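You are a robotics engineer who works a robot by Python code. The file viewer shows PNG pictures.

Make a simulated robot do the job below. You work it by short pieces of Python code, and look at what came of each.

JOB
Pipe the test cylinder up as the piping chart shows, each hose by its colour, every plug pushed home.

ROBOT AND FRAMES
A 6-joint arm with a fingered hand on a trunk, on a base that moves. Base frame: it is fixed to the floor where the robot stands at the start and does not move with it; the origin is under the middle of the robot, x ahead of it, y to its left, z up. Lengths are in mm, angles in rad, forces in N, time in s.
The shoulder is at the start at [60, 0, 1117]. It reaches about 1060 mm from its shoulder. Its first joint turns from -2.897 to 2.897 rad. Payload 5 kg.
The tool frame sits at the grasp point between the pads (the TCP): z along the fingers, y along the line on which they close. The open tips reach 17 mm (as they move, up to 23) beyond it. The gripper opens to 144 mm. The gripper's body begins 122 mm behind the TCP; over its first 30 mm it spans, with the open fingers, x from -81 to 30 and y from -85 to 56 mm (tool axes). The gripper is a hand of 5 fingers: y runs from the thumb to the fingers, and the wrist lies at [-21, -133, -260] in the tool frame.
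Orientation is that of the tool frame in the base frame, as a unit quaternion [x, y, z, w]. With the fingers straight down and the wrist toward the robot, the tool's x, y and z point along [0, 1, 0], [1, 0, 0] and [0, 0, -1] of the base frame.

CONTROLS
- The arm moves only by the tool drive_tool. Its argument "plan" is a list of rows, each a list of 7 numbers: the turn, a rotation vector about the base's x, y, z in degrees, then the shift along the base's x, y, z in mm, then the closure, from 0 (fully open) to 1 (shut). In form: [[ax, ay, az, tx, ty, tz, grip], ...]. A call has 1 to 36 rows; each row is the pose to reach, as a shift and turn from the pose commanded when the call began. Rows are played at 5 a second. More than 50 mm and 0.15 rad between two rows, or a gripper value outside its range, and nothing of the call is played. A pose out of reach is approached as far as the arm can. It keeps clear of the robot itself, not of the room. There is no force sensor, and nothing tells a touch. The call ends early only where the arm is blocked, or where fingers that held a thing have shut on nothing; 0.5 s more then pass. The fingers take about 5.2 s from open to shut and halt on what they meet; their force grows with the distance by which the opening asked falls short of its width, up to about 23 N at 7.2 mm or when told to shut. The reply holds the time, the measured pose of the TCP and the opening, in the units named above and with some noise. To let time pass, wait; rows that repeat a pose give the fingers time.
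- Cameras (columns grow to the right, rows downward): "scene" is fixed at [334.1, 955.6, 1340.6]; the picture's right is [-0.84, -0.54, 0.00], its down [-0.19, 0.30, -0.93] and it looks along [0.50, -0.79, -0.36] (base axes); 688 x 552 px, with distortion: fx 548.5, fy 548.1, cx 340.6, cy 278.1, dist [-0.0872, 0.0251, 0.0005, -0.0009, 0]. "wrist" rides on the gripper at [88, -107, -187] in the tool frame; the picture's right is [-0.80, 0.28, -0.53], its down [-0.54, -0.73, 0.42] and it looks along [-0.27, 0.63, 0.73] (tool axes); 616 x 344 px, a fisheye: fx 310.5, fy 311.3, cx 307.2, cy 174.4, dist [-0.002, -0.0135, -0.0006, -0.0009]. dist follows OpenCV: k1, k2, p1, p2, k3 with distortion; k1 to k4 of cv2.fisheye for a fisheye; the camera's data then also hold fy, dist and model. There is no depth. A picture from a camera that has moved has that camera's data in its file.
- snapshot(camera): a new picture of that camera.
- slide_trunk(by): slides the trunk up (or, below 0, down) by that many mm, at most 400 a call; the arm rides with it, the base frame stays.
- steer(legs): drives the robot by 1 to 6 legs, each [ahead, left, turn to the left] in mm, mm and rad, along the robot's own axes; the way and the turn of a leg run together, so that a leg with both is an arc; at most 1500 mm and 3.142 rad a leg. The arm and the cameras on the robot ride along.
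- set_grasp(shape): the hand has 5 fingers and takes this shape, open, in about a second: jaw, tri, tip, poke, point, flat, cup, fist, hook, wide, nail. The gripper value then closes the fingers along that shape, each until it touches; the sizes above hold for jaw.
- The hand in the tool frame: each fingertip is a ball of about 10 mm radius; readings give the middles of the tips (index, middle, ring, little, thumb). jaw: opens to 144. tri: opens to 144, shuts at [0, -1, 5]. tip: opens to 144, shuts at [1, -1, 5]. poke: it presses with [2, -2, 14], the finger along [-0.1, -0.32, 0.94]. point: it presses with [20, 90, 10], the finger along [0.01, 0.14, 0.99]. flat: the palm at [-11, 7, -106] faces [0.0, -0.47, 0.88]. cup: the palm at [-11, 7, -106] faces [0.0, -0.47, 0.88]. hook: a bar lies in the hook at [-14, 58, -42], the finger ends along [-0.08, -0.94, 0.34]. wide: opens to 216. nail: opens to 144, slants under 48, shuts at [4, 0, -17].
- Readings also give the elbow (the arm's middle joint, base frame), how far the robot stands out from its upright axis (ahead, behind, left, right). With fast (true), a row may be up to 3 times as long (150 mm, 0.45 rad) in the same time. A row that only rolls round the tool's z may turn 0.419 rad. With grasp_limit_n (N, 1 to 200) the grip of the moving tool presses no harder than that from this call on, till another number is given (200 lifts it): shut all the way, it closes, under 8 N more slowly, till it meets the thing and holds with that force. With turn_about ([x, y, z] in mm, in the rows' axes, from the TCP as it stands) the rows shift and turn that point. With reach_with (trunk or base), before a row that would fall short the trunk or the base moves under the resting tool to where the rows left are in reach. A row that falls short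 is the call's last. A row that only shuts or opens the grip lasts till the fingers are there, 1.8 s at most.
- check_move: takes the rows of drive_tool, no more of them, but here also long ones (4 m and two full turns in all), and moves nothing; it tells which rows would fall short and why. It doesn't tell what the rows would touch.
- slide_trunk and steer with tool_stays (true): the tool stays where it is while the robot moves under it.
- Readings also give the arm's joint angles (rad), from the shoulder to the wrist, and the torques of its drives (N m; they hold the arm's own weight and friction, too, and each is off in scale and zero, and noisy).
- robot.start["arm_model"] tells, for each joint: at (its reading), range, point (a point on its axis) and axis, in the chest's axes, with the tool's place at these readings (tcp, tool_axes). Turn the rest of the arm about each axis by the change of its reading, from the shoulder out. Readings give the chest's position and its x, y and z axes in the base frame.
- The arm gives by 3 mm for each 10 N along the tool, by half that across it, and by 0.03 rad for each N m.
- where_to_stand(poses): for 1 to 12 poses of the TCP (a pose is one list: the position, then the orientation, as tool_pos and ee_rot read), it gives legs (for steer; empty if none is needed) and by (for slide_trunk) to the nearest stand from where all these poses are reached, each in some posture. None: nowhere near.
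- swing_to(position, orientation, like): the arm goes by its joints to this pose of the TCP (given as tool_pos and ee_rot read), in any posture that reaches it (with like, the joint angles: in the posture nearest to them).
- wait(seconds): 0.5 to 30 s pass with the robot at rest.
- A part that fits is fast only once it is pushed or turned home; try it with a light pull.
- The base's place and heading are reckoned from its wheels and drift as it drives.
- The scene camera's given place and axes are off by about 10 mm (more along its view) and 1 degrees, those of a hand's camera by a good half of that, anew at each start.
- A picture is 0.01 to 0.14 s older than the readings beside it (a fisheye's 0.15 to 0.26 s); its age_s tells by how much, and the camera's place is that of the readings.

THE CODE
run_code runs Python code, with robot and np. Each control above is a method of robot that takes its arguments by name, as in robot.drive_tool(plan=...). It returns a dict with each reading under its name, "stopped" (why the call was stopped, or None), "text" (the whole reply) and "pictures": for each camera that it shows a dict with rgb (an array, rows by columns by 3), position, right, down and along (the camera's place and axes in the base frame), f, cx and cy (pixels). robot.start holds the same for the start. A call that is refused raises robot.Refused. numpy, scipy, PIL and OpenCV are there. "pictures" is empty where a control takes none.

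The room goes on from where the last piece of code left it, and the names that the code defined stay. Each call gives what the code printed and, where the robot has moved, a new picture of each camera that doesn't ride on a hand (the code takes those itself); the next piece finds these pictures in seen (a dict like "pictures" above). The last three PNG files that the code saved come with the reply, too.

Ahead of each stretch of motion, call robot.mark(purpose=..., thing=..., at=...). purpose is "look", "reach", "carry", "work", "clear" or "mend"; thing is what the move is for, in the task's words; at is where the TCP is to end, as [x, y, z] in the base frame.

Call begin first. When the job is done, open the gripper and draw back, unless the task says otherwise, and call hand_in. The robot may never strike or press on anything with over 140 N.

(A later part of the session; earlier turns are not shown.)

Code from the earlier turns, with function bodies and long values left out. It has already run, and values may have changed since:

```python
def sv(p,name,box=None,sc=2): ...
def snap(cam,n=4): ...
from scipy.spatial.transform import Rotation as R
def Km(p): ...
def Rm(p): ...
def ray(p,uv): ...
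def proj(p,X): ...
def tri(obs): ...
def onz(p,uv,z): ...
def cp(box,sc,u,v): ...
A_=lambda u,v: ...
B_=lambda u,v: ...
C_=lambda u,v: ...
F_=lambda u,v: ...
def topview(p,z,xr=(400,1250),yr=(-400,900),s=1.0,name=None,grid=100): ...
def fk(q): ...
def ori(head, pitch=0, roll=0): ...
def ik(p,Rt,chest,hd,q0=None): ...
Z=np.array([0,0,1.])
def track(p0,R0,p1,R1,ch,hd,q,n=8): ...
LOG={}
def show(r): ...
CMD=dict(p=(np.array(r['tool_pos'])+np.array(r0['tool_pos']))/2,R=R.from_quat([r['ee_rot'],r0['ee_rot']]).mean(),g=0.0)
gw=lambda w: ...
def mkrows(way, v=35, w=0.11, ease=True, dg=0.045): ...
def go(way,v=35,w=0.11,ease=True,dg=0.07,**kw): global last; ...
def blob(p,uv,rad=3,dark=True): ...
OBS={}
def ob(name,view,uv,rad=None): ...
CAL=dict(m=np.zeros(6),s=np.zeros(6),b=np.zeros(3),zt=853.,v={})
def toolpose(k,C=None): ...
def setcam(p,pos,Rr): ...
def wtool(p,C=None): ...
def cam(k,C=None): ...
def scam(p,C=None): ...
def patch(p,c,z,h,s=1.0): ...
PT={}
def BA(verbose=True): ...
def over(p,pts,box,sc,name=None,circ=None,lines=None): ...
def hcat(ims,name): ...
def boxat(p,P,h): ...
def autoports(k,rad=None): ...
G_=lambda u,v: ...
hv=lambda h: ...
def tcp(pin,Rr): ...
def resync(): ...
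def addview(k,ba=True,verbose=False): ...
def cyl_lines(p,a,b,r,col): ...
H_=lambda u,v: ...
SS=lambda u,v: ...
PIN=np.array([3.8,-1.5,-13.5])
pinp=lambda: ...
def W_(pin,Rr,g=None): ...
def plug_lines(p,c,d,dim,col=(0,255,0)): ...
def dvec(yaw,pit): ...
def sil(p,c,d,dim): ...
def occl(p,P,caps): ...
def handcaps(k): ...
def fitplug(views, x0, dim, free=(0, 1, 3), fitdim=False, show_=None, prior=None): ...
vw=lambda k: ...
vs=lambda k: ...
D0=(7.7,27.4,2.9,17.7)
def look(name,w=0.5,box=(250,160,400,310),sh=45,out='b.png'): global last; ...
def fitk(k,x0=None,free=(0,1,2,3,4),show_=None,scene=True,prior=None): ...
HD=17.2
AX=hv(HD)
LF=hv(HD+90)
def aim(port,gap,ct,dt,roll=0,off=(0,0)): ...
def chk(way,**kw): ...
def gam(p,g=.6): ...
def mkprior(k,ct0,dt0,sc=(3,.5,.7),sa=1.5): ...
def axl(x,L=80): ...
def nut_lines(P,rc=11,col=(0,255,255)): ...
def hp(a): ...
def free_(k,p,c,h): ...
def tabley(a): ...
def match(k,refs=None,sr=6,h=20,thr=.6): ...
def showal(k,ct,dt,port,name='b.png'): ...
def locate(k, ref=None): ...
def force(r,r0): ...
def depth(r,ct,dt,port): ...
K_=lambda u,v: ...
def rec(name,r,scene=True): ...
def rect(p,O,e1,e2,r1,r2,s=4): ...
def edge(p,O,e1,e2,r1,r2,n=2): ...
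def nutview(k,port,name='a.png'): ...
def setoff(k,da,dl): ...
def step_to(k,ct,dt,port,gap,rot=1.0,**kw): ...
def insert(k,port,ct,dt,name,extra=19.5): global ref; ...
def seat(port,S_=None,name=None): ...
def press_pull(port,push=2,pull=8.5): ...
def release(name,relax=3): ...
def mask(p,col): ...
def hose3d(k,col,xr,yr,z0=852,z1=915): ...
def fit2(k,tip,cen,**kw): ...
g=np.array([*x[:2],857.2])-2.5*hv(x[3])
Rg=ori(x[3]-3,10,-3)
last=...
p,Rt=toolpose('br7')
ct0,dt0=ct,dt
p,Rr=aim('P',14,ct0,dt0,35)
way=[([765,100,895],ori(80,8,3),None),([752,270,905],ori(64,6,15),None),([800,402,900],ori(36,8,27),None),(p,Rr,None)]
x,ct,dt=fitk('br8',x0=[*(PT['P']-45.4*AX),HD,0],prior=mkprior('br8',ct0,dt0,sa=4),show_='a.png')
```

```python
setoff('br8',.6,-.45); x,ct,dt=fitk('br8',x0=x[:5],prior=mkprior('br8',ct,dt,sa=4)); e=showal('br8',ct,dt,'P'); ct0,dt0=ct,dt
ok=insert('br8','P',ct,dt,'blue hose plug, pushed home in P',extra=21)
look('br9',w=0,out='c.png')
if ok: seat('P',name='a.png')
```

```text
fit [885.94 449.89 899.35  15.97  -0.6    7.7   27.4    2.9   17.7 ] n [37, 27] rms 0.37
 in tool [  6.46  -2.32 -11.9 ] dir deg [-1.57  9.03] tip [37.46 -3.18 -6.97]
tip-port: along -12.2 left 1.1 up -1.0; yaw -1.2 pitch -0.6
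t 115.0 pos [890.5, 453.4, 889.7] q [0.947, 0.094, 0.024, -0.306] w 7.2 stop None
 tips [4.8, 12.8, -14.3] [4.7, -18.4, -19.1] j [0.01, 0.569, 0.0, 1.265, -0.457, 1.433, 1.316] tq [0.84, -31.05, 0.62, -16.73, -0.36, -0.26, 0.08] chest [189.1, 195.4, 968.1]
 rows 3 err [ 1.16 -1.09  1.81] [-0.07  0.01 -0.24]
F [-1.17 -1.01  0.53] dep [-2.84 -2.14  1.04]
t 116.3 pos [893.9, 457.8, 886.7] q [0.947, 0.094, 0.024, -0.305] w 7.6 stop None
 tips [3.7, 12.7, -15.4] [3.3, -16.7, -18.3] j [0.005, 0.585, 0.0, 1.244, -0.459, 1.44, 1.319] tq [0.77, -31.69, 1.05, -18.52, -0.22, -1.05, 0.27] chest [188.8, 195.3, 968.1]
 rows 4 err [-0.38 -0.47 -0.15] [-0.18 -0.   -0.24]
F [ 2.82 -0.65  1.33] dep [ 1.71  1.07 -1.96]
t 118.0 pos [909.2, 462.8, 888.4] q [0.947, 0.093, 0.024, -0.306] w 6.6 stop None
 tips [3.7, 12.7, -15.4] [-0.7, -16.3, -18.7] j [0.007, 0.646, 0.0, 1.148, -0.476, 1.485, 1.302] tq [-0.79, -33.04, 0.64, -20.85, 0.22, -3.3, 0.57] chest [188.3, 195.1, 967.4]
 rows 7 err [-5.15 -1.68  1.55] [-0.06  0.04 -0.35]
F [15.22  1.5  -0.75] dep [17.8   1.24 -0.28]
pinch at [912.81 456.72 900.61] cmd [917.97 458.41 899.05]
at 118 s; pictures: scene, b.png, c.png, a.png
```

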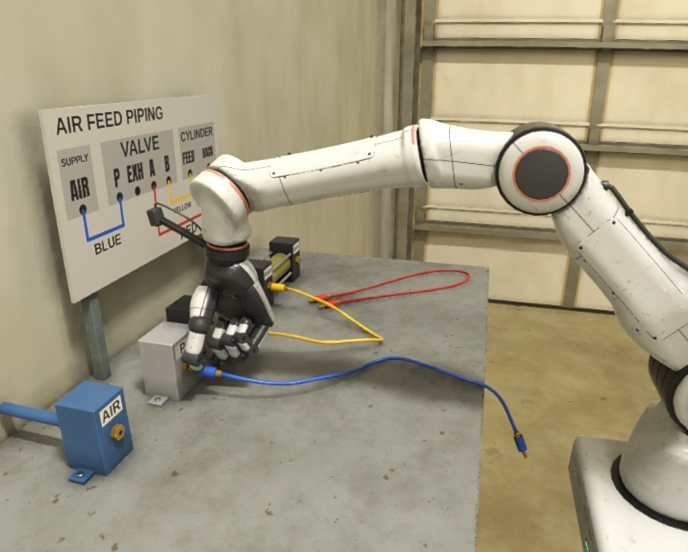

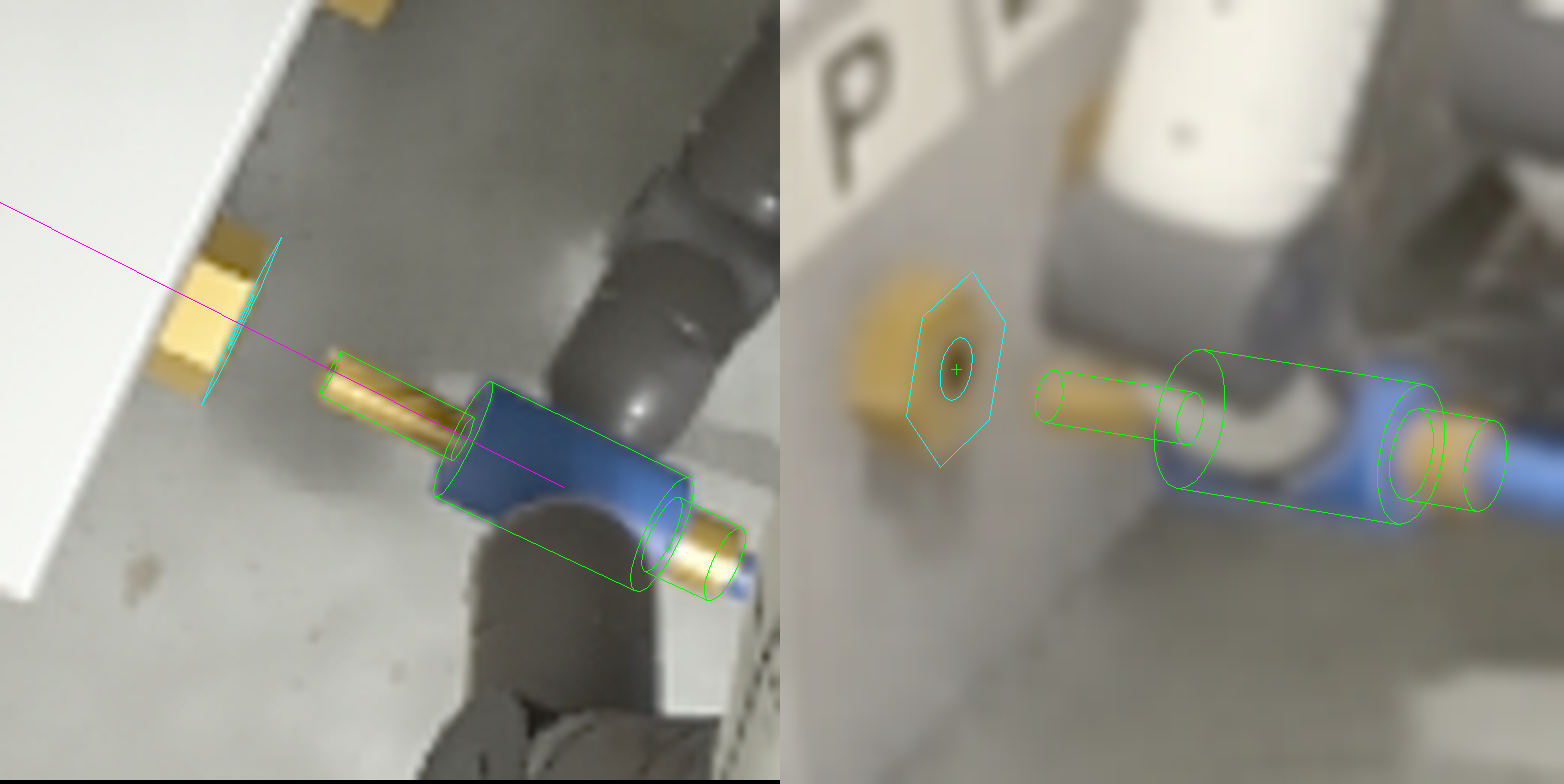

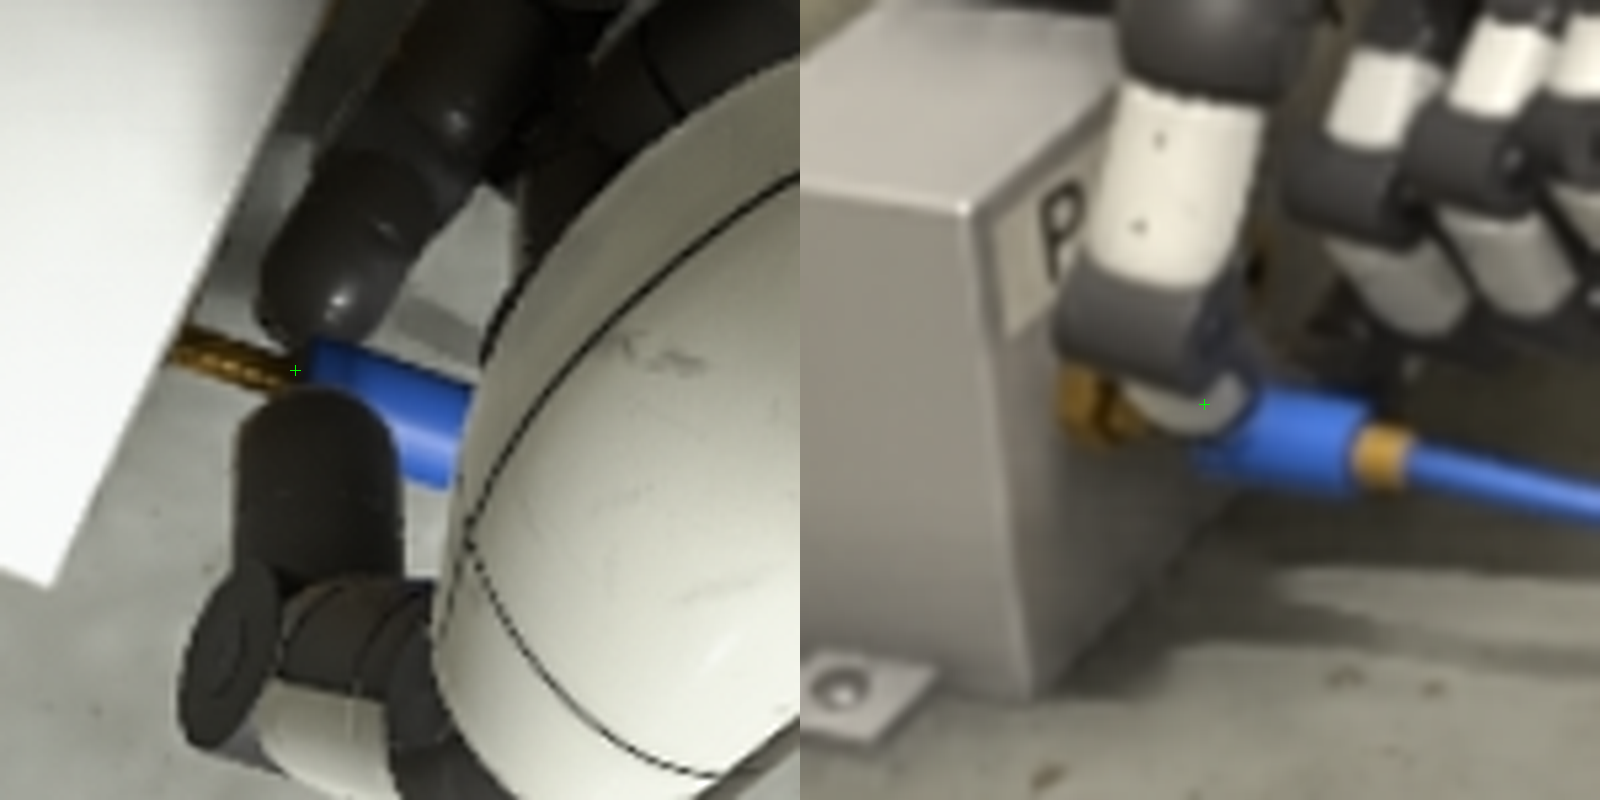

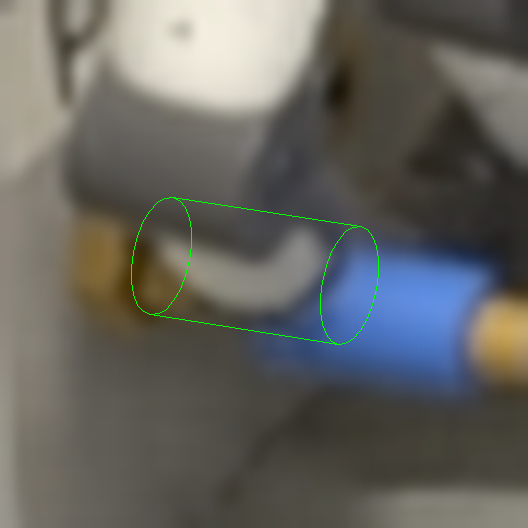

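```python
tg=PT['P']-75*AX; tg[2]=872
Rg=ori(17,8,-1)
robot.mark(purpose='mend',thing='blue hose plug, set down to grip anew',at=[float(v) for v in tcp(tg-13*Z,Rg).round()])
go([(CMD['p']-14*AX,None,None),W_(tg,Rg)],v=12,w=.1,grasp_limit_n=14)
look('br10'); 
```

```text
t 120.4 pos [855.9, 436.9, 860.3] q [0.986, 0.149, 0.071, 0.0] w 7.2 stop None
 tips [5.2, 11.2, -14.4] [-0.3, -16.9, -18.0] j [-0.265, 0.572, 0.0, 1.415, -1.164, 1.564, 1.684] tq [0.77, -30.49, 0.73, -15.46, -2.03, -0.01, 0.05] chest [189.1, 195.7, 968.2]
 rows 9 err [0.73 0.18 2.17] [-0.19 -0.11  0.1 ]
t 121.0 pos [855.9, 436.9, 860.0] q [0.986, 0.15, 0.07, 0.0] w 7.2 stop None
 tips [5.5, 12.8, -15.9] [-0.3, -16.9, -18.0] j [-0.264, 0.572, 0.0, 1.415, -1.162, 1.564, 1.682] tq [0.22, -31.02, 0.8, -15.02, -2.21, -0.22, 0.07] chest [189.1, 195.8, 968.2]
pinch at [857.18 439.17 873.86] cmd [856.46 438.94 872.  ]
at 121 s; pictures: scene, b.png
```

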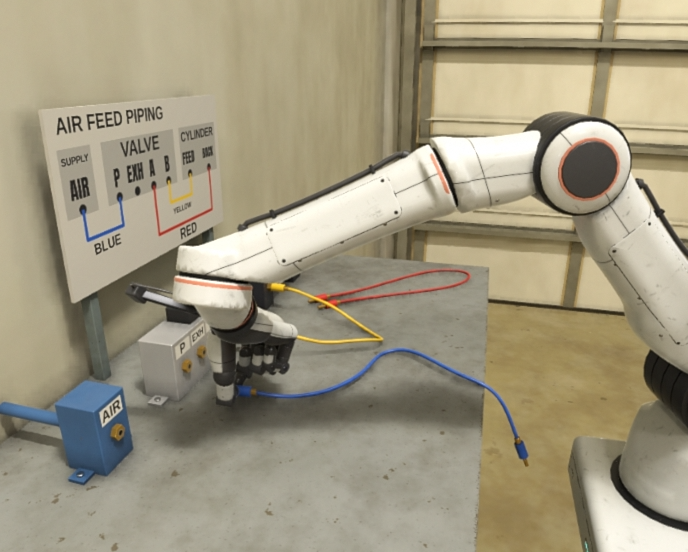

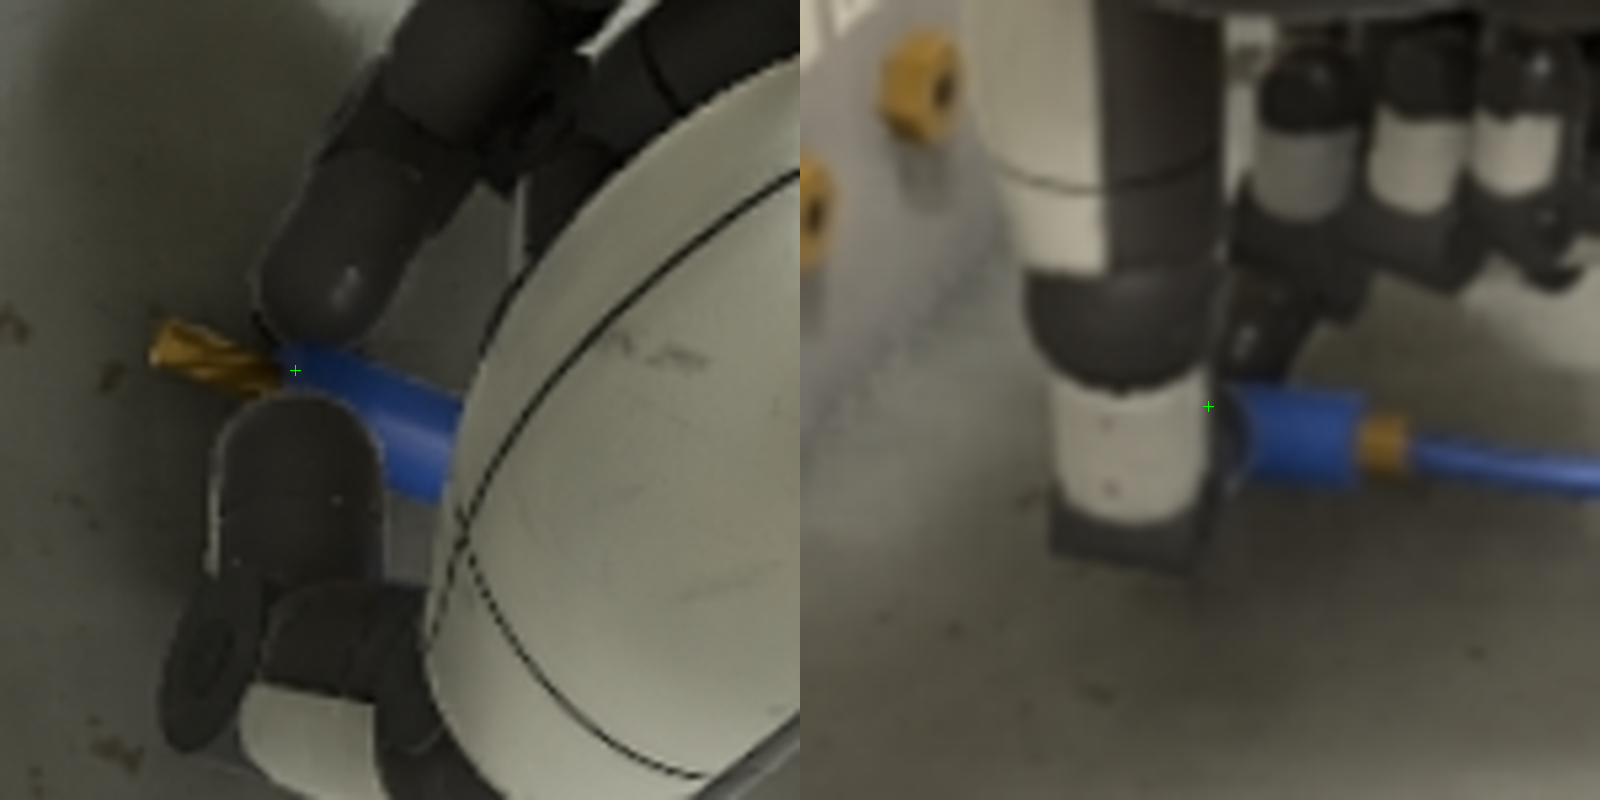

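```python
tg[2]=856.5; Rg=ori(17,10,-3)
go([W_(tg,Rg)],v=8)
go([(None,None,gw(22))],dg=1,grasp_limit_n=14); go([(None,None,None)])
look('br11',w=0)
p,Rt=toolpose('br11'); x,ct,dt=fitk('br11',x0=[*(tg-14*AX+2*Z),24,0],free=(0,1,3))
```

```text
t 121.8 pos [855.7, 436.6, 846.1] q [0.985, 0.15, 0.09, 0.014] w 8.2 stop None
 tips [5.5, 12.8, -15.9] [-0.3, -16.9, -18.5] j [-0.279, 0.578, 0.0, 1.459, -1.197, 1.52, 1.775] tq [0.33, -27.9, 0.81, -12.69, -1.49, 0.21, -0.01] chest [189.0, 195.7, 968.3]
 rows 2 err [-0.08  0.2   3.46] [-0.13 -0.01  0.04]
t 123.3 pos [855.8, 437.4, 846.2] q [0.985, 0.15, 0.089, 0.013] w 24.3 stop None
 tips [2.9, 21.6, -16.0] [4.2, -23.0, -18.6] j [-0.279, 0.579, 0.0, 1.461, -1.196, 1.518, 1.777] tq [0.96, -30.42, 0.78, -15.23, -2.23, -0.09, 0.17] chest [189.1, 195.8, 968.2]
 rows 1 err [0.02 1.   3.56] [-0.03  0.12  0.05]
t 123.8 pos [855.8, 437.4, 846.3] q [0.985, 0.149, 0.09, 0.014] w 24.3 stop None
 tips [2.9, 21.6, -16.0] [2.9, -22.8, -18.7] j [-0.279, 0.579, 0.0, 1.461, -1.196, 1.518, 1.777] tq [0.31, -30.99, 1.04, -15.17, -2.31, -0.03, 0.11] chest [189.1, 195.8, 968.2]
 rows 1 err [0.02 1.   3.66] [-0.12 -0.01 -0.07]
pinch at [856.49 439.96 860.15] cmd [856.46 438.94 856.5 ]
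fit [849.38 435.41 858.5   29.     0.     7.7   27.4    2.9   17.7 ] n [0, 0] rms 0.0
 in tool [ -4.5    0.68 -13.16] dir deg [-12.03   9.12] tip [25.8  -5.86 -8.18]
at 125 s; pictures: scene, b.png
```

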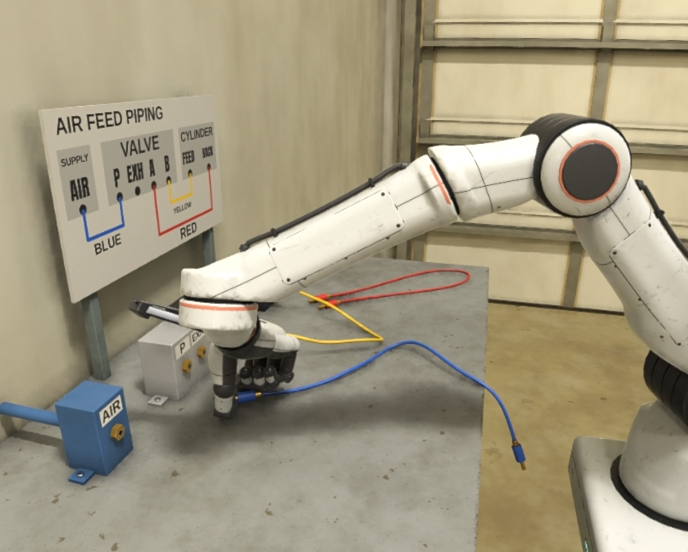

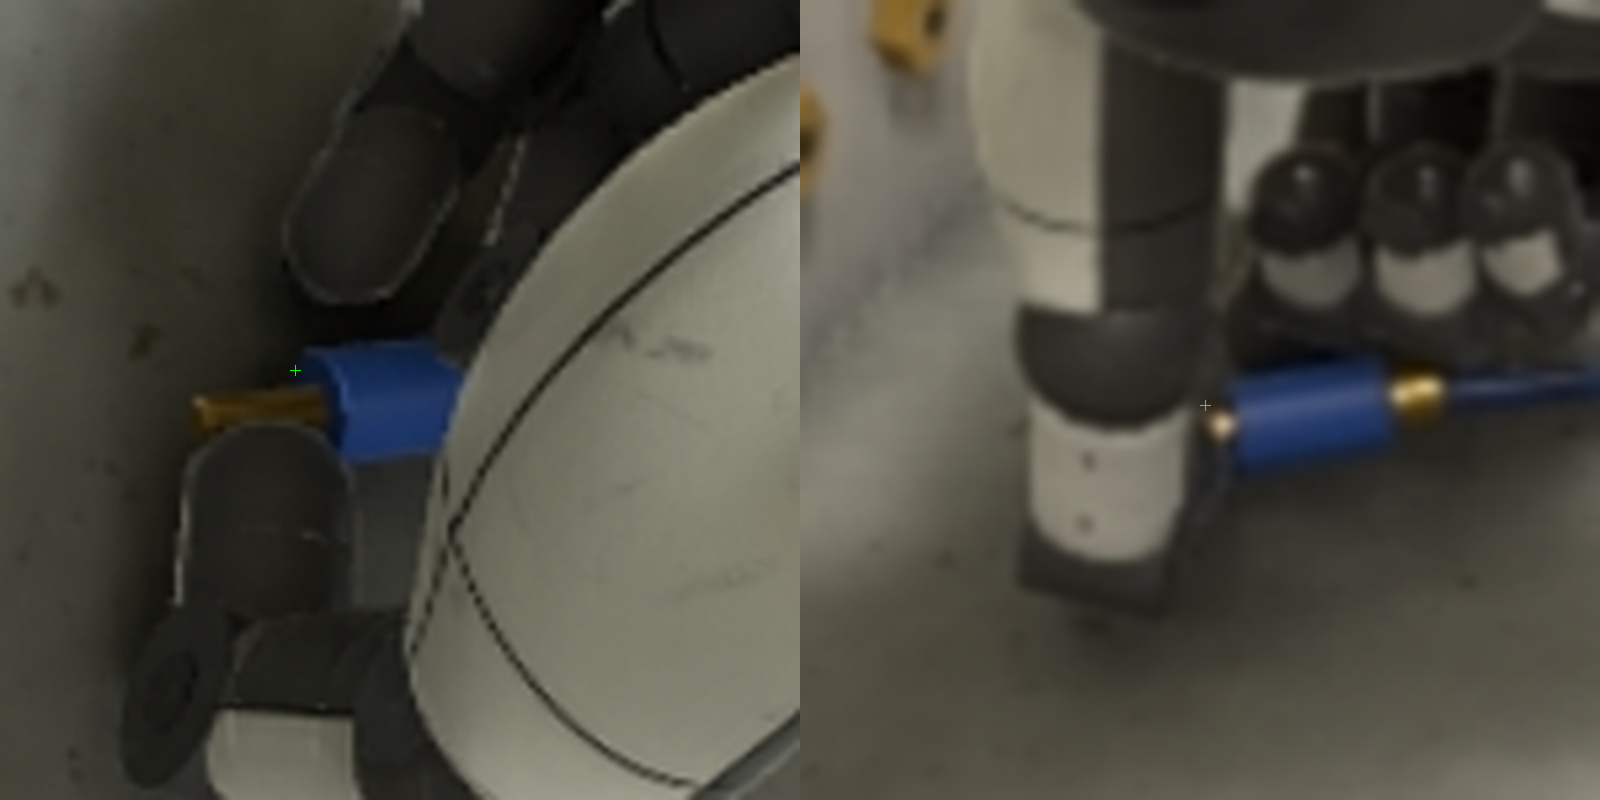

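```python
L_=lambda u,v:cp((250,160),800/150,u,v)
x=fit2('br11',L_(198,419),L_(395,398),show_='a.png')
g=np.array([*x[:2],856.5])-3.5*hv(x[3]); Rg=ori(x[3]-3,10,-3)
go([W_(g+12*hv(x[3])+2*Z,ori(x[3]-18,10,-3),gw(25)),W_(g,Rg)],v=8)
look('br12'); x,ct,dt=fitk('br12',x0=x[:5],free=(0,1,2,3))
```

```text
fit [842.06 430.01 858.23  50.95   0.     7.7   27.4    2.9   17.7 ] n [18, 19] rms 0.25
t 126.1 pos [841.5, 424.8, 844.8] q [0.91, 0.406, 0.089, -0.009] w 25.2 stop None
 tips [3.0, 22.7, -16.0] [2.9, -22.8, -18.7] j [-0.215, 0.333, 0.0, 1.836, -1.169, 0.944, 1.679] tq [0.54, -24.48, 0.73, -13.7, -1.51, -0.05, 0.02] chest [188.8, 195.5, 968.3]
 rows 6 err [0.93 0.04 2.16] [-0.32  0.02 -0.14]
t 126.6 pos [841.5, 424.5, 844.9] q [0.909, 0.406, 0.091, -0.009] w 25.3 stop None
 tips [3.0, 22.7, -16.0] [2.9, -22.8, -18.7] j [-0.215, 0.333, 0.0, 1.836, -1.169, 0.944, 1.679] tq [-0.24, -24.81, 0.9, -14.17, -1.52, -0.38, -0.02] chest [188.8, 195.5, 968.2]
pinch at [840.76 427.09 858.75] cmd [839.85 427.29 856.5 ]
fit [841.73 429.29 857.32  51.87   0.     7.7   27.4    2.9   17.7 ] n [38, 33] rms 0.49
 in tool [  5.81  -2.35 -11.75] dir deg [-4.08  9.66] tip [36.68 -4.58 -6.48]
at 127 s; pictures: scene, a.png, b.png
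```

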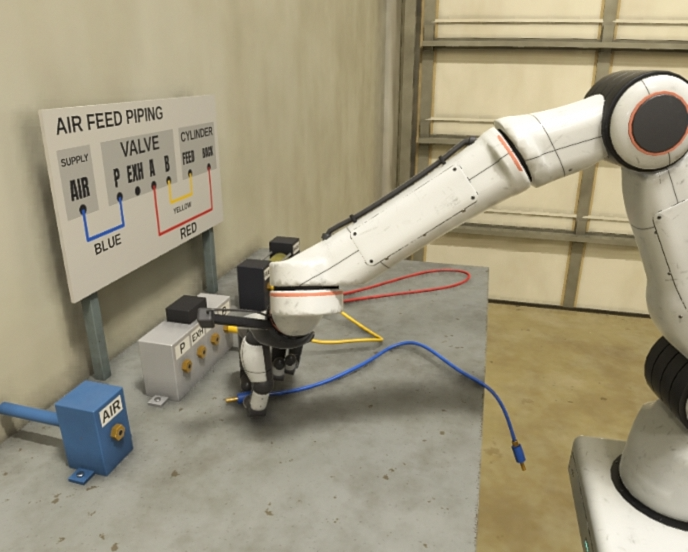

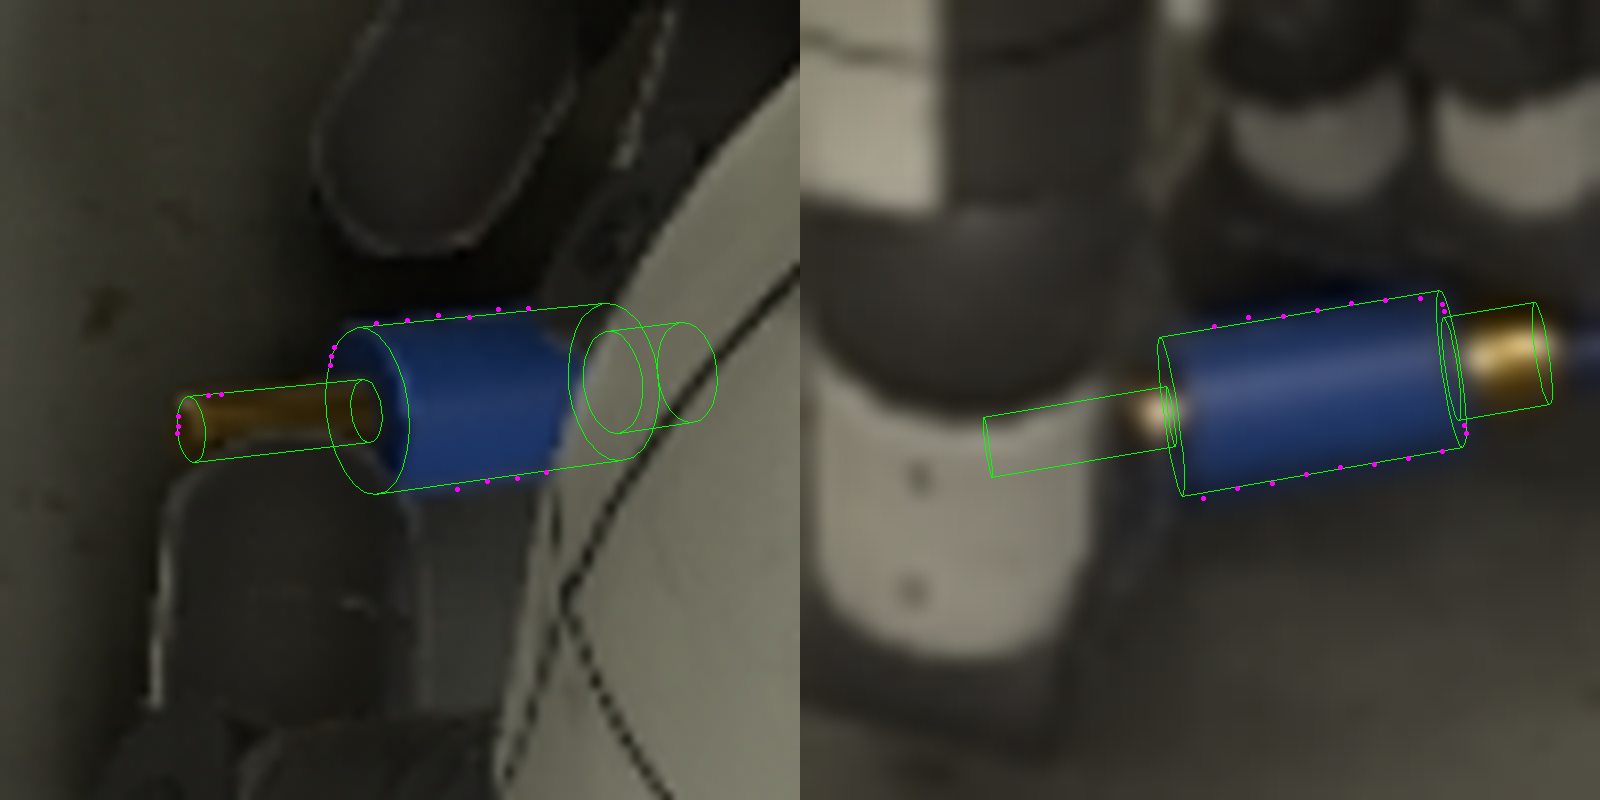

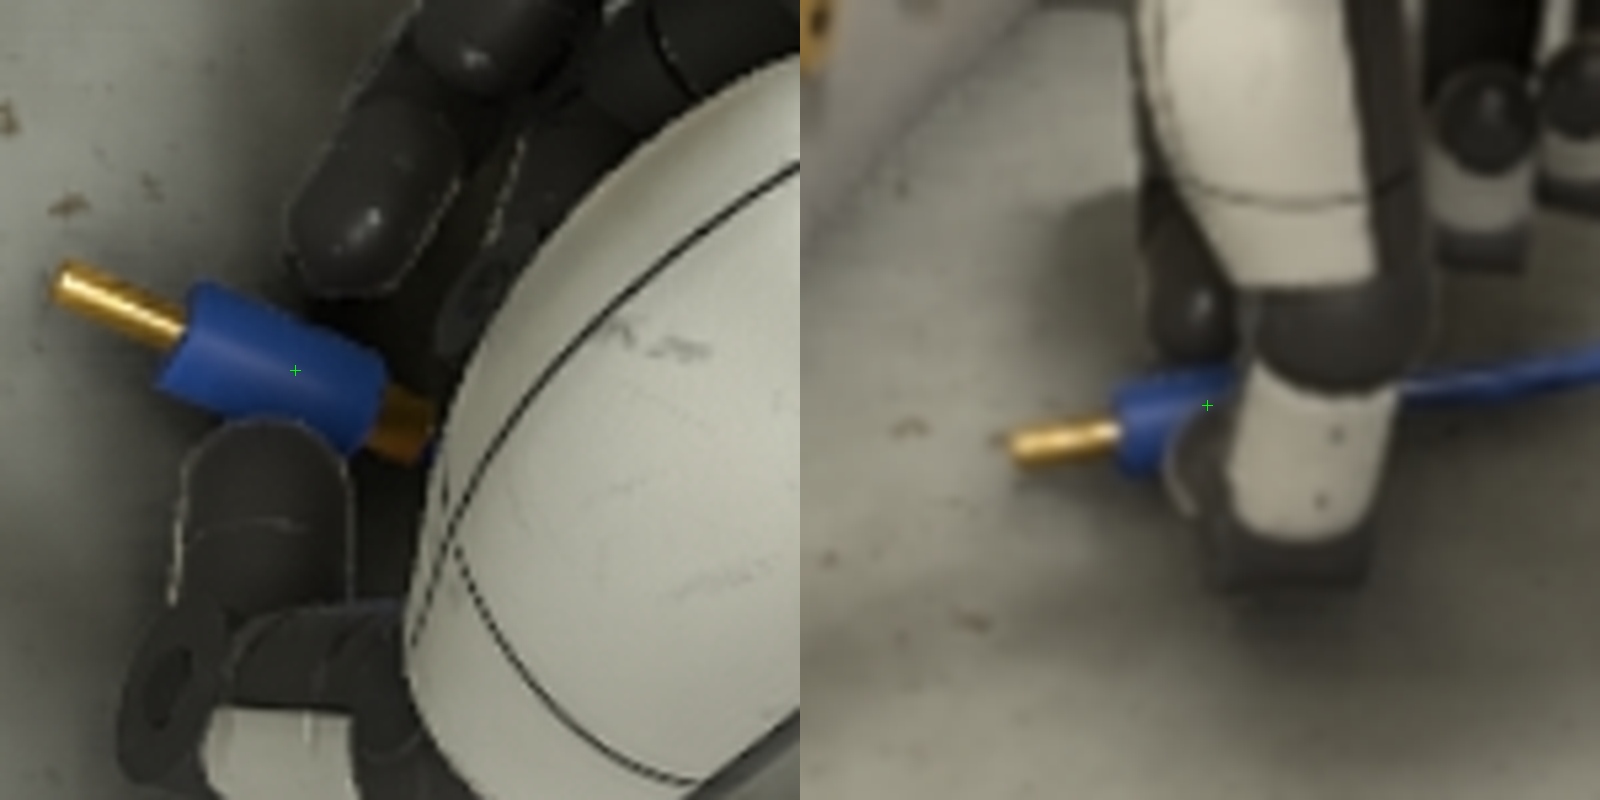

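```python
def close_lift(name,at,dz=-1.5,extra=np.zeros(3)):
    go([(CMD['p']+dz*Z+extra,None,1.0)],dg=1,grasp_limit_n=5)
    if last['grip_width']>10.9: go([(None,None,1.0)],dg=1)
    assert 6<last['grip_width']<13.5
    robot.mark(purpose='carry',thing=name,at=[float(v) for v in np.round(at)])
    go([(CMD['p']+[0,0,16],None,None)],v=8.1,grasp_limit_n=20)
ct0=np.array([7,-2.5,-13.]); dt0=np.array([.986,-.05,.16]); dt0/=np.linalg.norm(dt0)
p,Rr=aim('P',9,ct0,dt0,35,off=(-.45,-.5))
close_lift('blue hose plug to valve port P',p,-2,-1.5*hv(50))
go([(p-14*AX,ori(19,9,30),None),(p,Rr,None)],v=12,w=.11)
def measure(k,port,ct0,dt0,band=(2.5,4),sa=4,w=.5):
    look(k,w=w,out=None); ed=edge(cam(k),PT[port]+9.5*Z,LF,AX,(-8.5,8.5),band); print('nut edges',ed)
    dl=(ed[0][0]+ed[1][0])/2 if abs(abs(ed[0][0]-ed[1][0])-10.7)<1 else 0
    setoff(k,.6,dl); p,Rt=toolpose(k); d=Rt.apply(dt0)
    x,ct,dt=fitk(k,x0=[*(p+Rt.apply(ct0)),np.degrees(np.arctan2(d[1],d[0])),np.degrees(np.arcsin(d[2]))],prior=mkprior(k,ct0,dt0,sa=sa)); e=showal(k,ct,dt,port); nutview(k,port,'c.png')
    ec=CMD['p']+CMD['R'].apply(ct+31.4*dt)-PT[port]; print('dl',dl,'commanded tip',np.array([ec@AX,ec@LF,ec[2]]))
    return ct,dt,e
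ct,dt,e=measure('br13','P',ct0,dt0)
```

```text
t 127.3 pos [838.9, 424.5, 843.3] q [0.909, 0.406, 0.09, -0.011] w 15.5 stop None
 tips [4.2, 15.4, -15.6] [3.1, -19.6, -18.1] j [-0.215, 0.33, 0.0, 1.843, -1.166, 0.939, 1.681] tq [1.62, -22.44, 0.48, -13.27, -1.58, -0.14, 0.03] chest [188.3, 195.5, 967.5]
 rows 1 err [-0.71  0.89  2.66] [-0.06 -0.   -0.08]
t 128.0 pos [839.0, 424.1, 843.1] q [0.909, 0.406, 0.09, -0.011] w 11.7 stop None
 tips [4.2, 13.7, -15.8] [3.8, -19.6, -18.6] j [-0.215, 0.33, 0.0, 1.843, -1.166, 0.937, 1.681] tq [1.58, -23.12, 0.6, -13.51, -1.58, 0.11, -0.06] chest [188.3, 195.5, 967.4]
 rows 1 err [-0.61  0.49  2.46] [-0.06 -0.   -0.08]
t 128.9 pos [838.8, 424.3, 857.7] q [0.91, 0.405, 0.089, -0.01] w 9.7 stop None
 tips [5.1, 13.7, -16.0] [3.6, -16.5, -19.0] j [-0.215, 0.311, 0.0, 1.833, -1.154, 0.963, 1.644] tq [0.32, -26.26, 0.76, -16.81, -1.92, -0.39, 0.13] chest [188.8, 195.5, 967.4]
 rows 2 err [-0.81  0.69  1.06] [-0.2   0.06 -0.24]
t 131.3 pos [883.3, 451.3, 888.4] q [0.946, 0.097, 0.022, -0.307] w 9.6 stop None
 tips [5.1, 13.7, -16.0] [3.6, -16.5, -19.0] j [0.012, 0.55, 0.0, 1.297, -0.447, 1.415, 1.318] tq [0.53, -31.45, 0.61, -16.63, -0.19, -0.44, 0.1] chest [189.8, 194.7, 967.6]
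 rows 10 err [ 0.21 -1.91  1.62] [0.05 0.07 0.32]
t 131.9 pos [883.2, 451.2, 888.3] q [0.946, 0.097, 0.024, -0.308] w 9.6 stop None
 tips [5.1, 13.7, -16.0] [3.6, -16.5, -19.0] j [0.012, 0.546, 0.0, 1.3, -0.445, 1.412, 1.318] tq [0.36, -31.98, 0.99, -16.2, -0.42, -0.39, 0.1] chest [189.7, 194.8, 967.6]
pinch at [886.82 445.09 900.49] cmd [886.71 447.13 898.98]
nut edges [(-6.6, 145), (3.9, 111)]
fit [890.26 448.26 901.29  21.04   3.77   7.7   27.4    2.9   17.7 ] n [38, 29] rms 0.46
 in tool [  8.56  -2.72 -13.01] dir deg [-7.88  8.27] tip [39.33 -7.02 -8.49]
tip-port: along -8.7 left 1.0 up 3.4; yaw 3.8 pitch 3.8
dl -1.3499999999999999 commanded tip [-7.58  1.48  1.76]
at 132 s; pictures: scene, b.png, c.png
```

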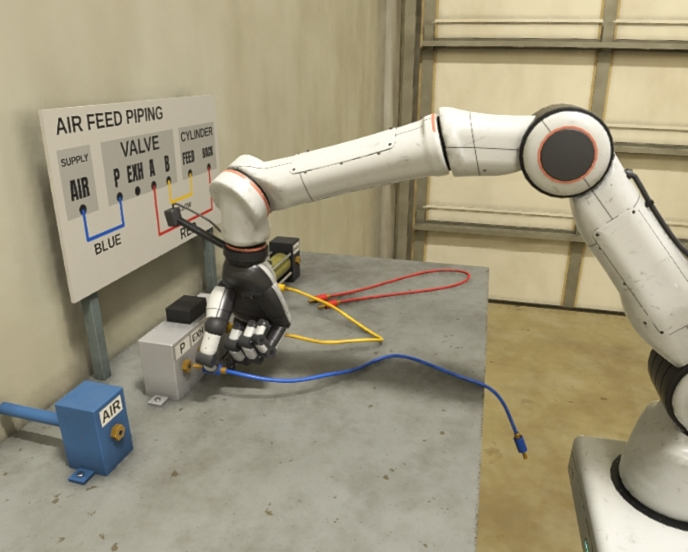

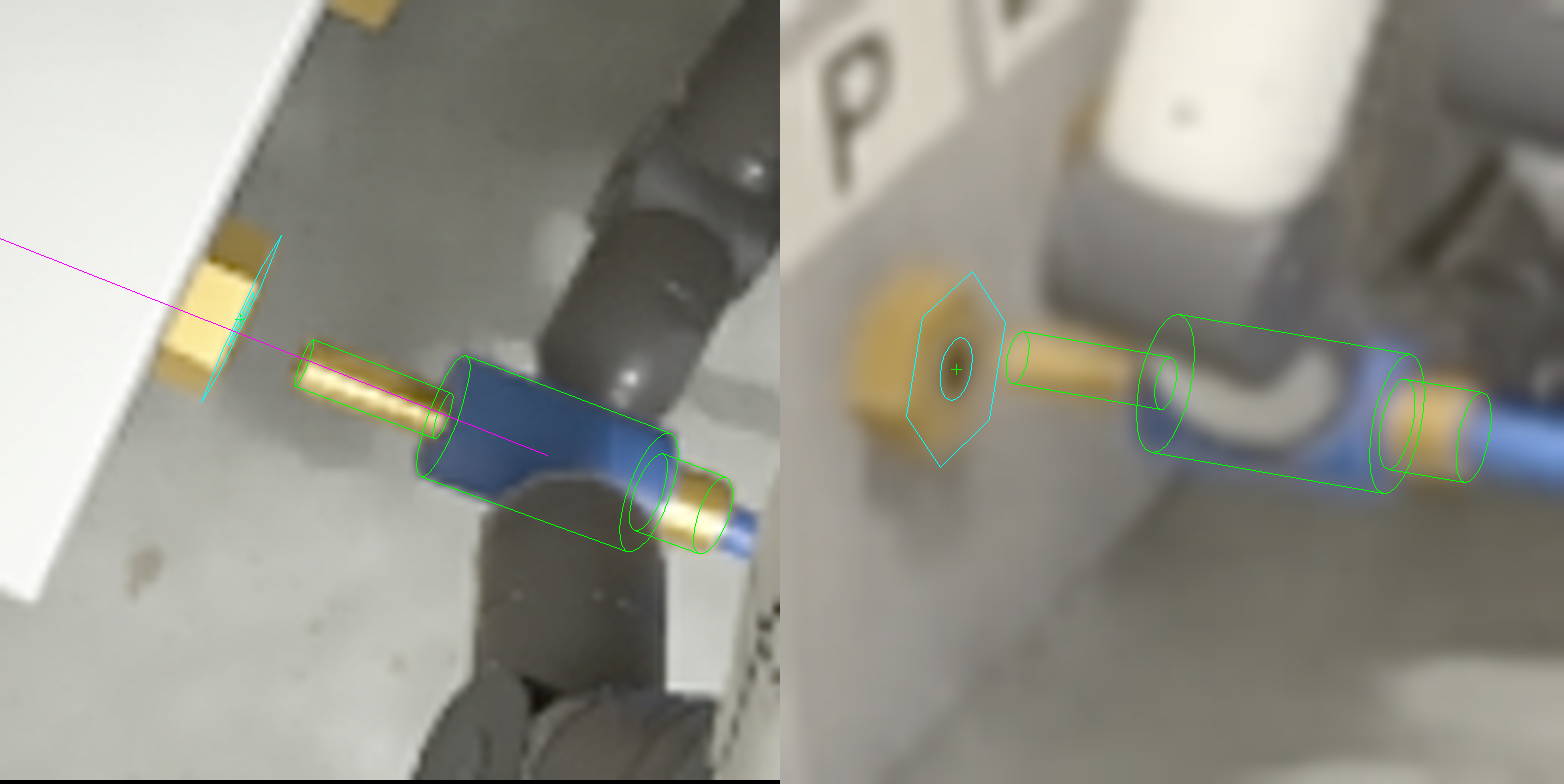

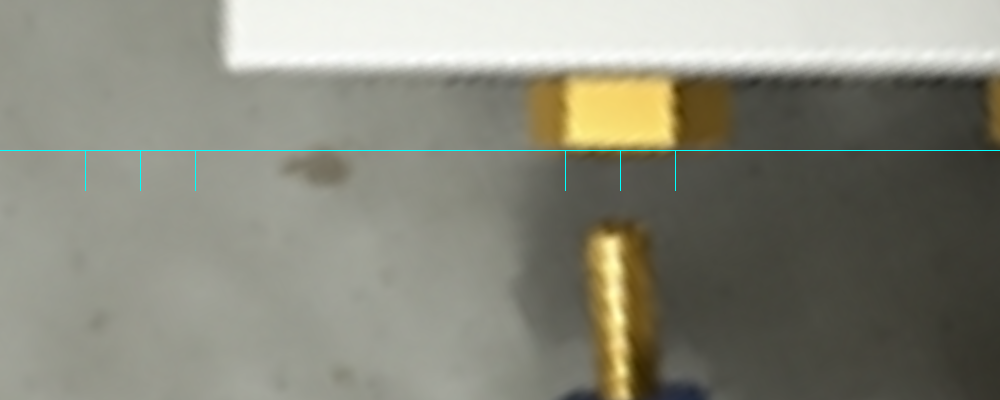

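```python
def step_to(k,ct,dt,port,gap,rot=1.0,off=(0,0),**kw):
    p,Rt=toolpose(k); dw=Rt.apply(dt); tip=p+Rt.apply(ct+31.4*dt); dR=R.from_rotvec(rot*np.cross(dw,AX))
    newp=PT[port]-gap*AX+dR.apply(p-tip)+off[0]*LF+off[1]*Z
    return go([(CMD['p']+newp-p,dR*CMD['R'],None)],**{'v':4,'w':.04,**kw})
step_to('br13',ct,dt,'P',3.5,off=(-.3,.3))
ct,dt,e=measure('br14','P',ct,dt,band=(1.2,2.5),sa=2.5)
```

```text
t 133.2 pos [886.7, 455.9, 887.6] q [0.953, 0.054, 0.003, -0.298] w 8.3 stop None
 tips [4.9, 13.4, -16.1] [3.6, -17.1, -18.4] j [0.002, 0.614, 0.0, 1.189, -0.511, 1.56, 1.34] tq [-0.12, -32.55, 1.05, -16.94, -0.45, -0.09, 0.05] chest [189.7, 194.8, 967.6]
 rows 3 err [-0.46  0.13  1.4 ] [-0.15 -0.03  0.06]
t 133.7 pos [886.7, 456.1, 887.6] q [0.953, 0.053, 0.002, -0.297] w 8.3 stop None
 tips [4.9, 13.4, -16.1] [3.6, -17.1, -18.4] j [0.002, 0.614, 0.0, 1.189, -0.511, 1.562, 1.34] tq [-0.04, -33.45, 1.28, -16.83, -0.27, -0.04, 0.11] chest [189.8, 194.8, 967.6]
pinch at [890.69 450.04 899.7 ] cmd [891.13 449.67 898.28]
nut edges [(-4.8, 43), (-0.8, 41)]
fit [894.03 451.84 899.26  14.07  -4.58   7.7   27.4    2.9   17.7 ] n [38, 25] rms 0.4
 in tool [  7.87  -2.47 -12.13] dir deg [-3.11 10.2 ] tip [38.73 -4.17 -6.57]
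tip-port: along -4.0 left -0.5 up -3.2; yaw -3.1 pitch -4.6
dl 0 commanded tip [-3.12 -0.95 -4.55]
at 134 s; pictures: scene, b.png, c.png
```

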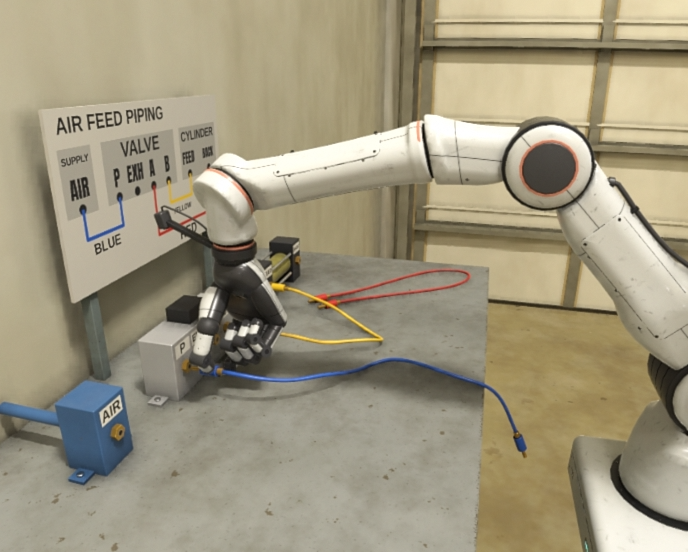

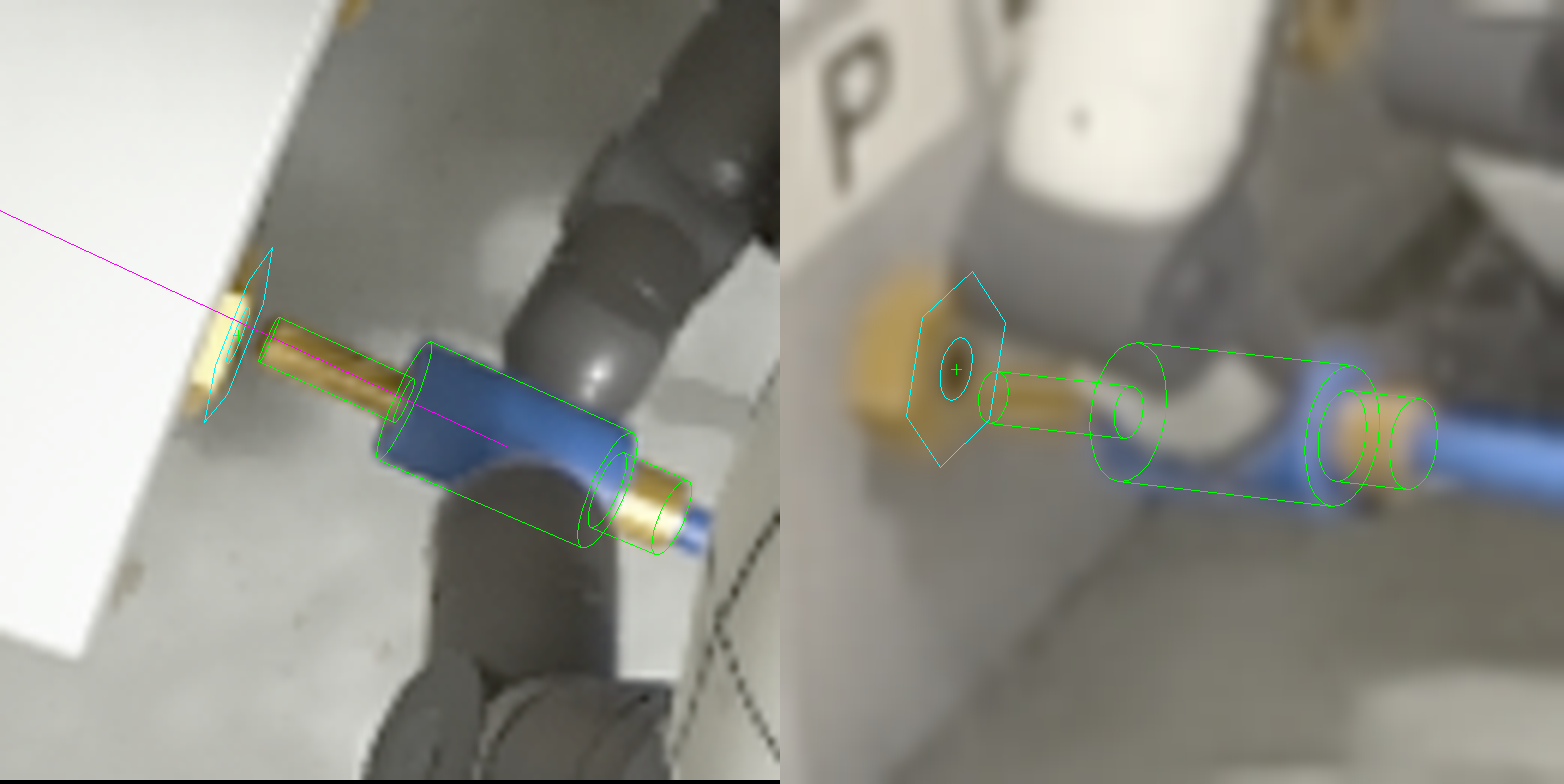

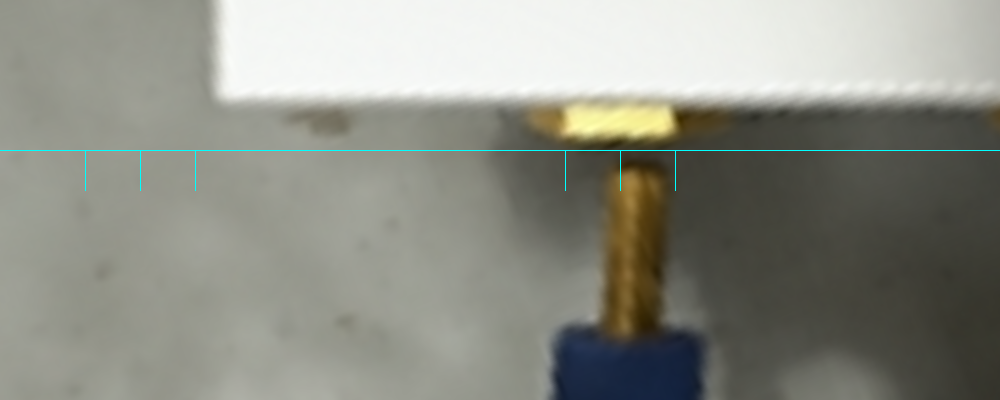

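```python
step_to('br14',ct,dt,'P',2.5,rot=.8)
ct,dt,e=measure('br15','P',ct,dt,band=(2.5,4),sa=3)
```

```text
t 134.6 pos [888.9, 456.1, 888.1] q [0.948, 0.084, 0.024, -0.307] w 8.3 stop None
 tips [4.9, 13.4, -16.1] [3.6, -17.1, -18.4] j [0.007, 0.572, 0.0, 1.262, -0.457, 1.44, 1.34] tq [0.55, -32.2, 0.92, -16.32, -0.36, -0.36, 0.1] chest [189.6, 194.8, 967.6]
 rows 2 err [-0.4   0.86  1.07] [0.04 0.2  0.16]
t 135.1 pos [888.9, 456.0, 888.0] q [0.948, 0.082, 0.024, -0.307] w 8.3 stop None
 tips [4.9, 13.4, -16.1] [3.6, -17.1, -18.4] j [0.007, 0.571, 0.0, 1.262, -0.459, 1.44, 1.342] tq [-0.23, -31.81, 0.63, -16.86, -0.38, -0.23, 0.09] chest [189.7, 194.8, 967.6]
pinch at [892.46 449.83 900.17] cmd [892.8  449.08 899.22]
nut edges [(-5.4, 178), (5.4, 124)]
fit [895.63 451.78 899.86  16.17   0.39   7.7   27.4    2.9   17.7 ] n [38, 28] rms 0.36
 in tool [  7.75  -2.38 -12.03] dir deg [-3.58  8.76] tip [38.72 -4.33 -7.24]
tip-port: along -2.4 left 0.1 up 0.1; yaw -1.0 pitch 0.4
dl 0.0 commanded tip [-1.7  -0.69 -0.69]
at 135 s; pictures: scene, b.png, c.png
```

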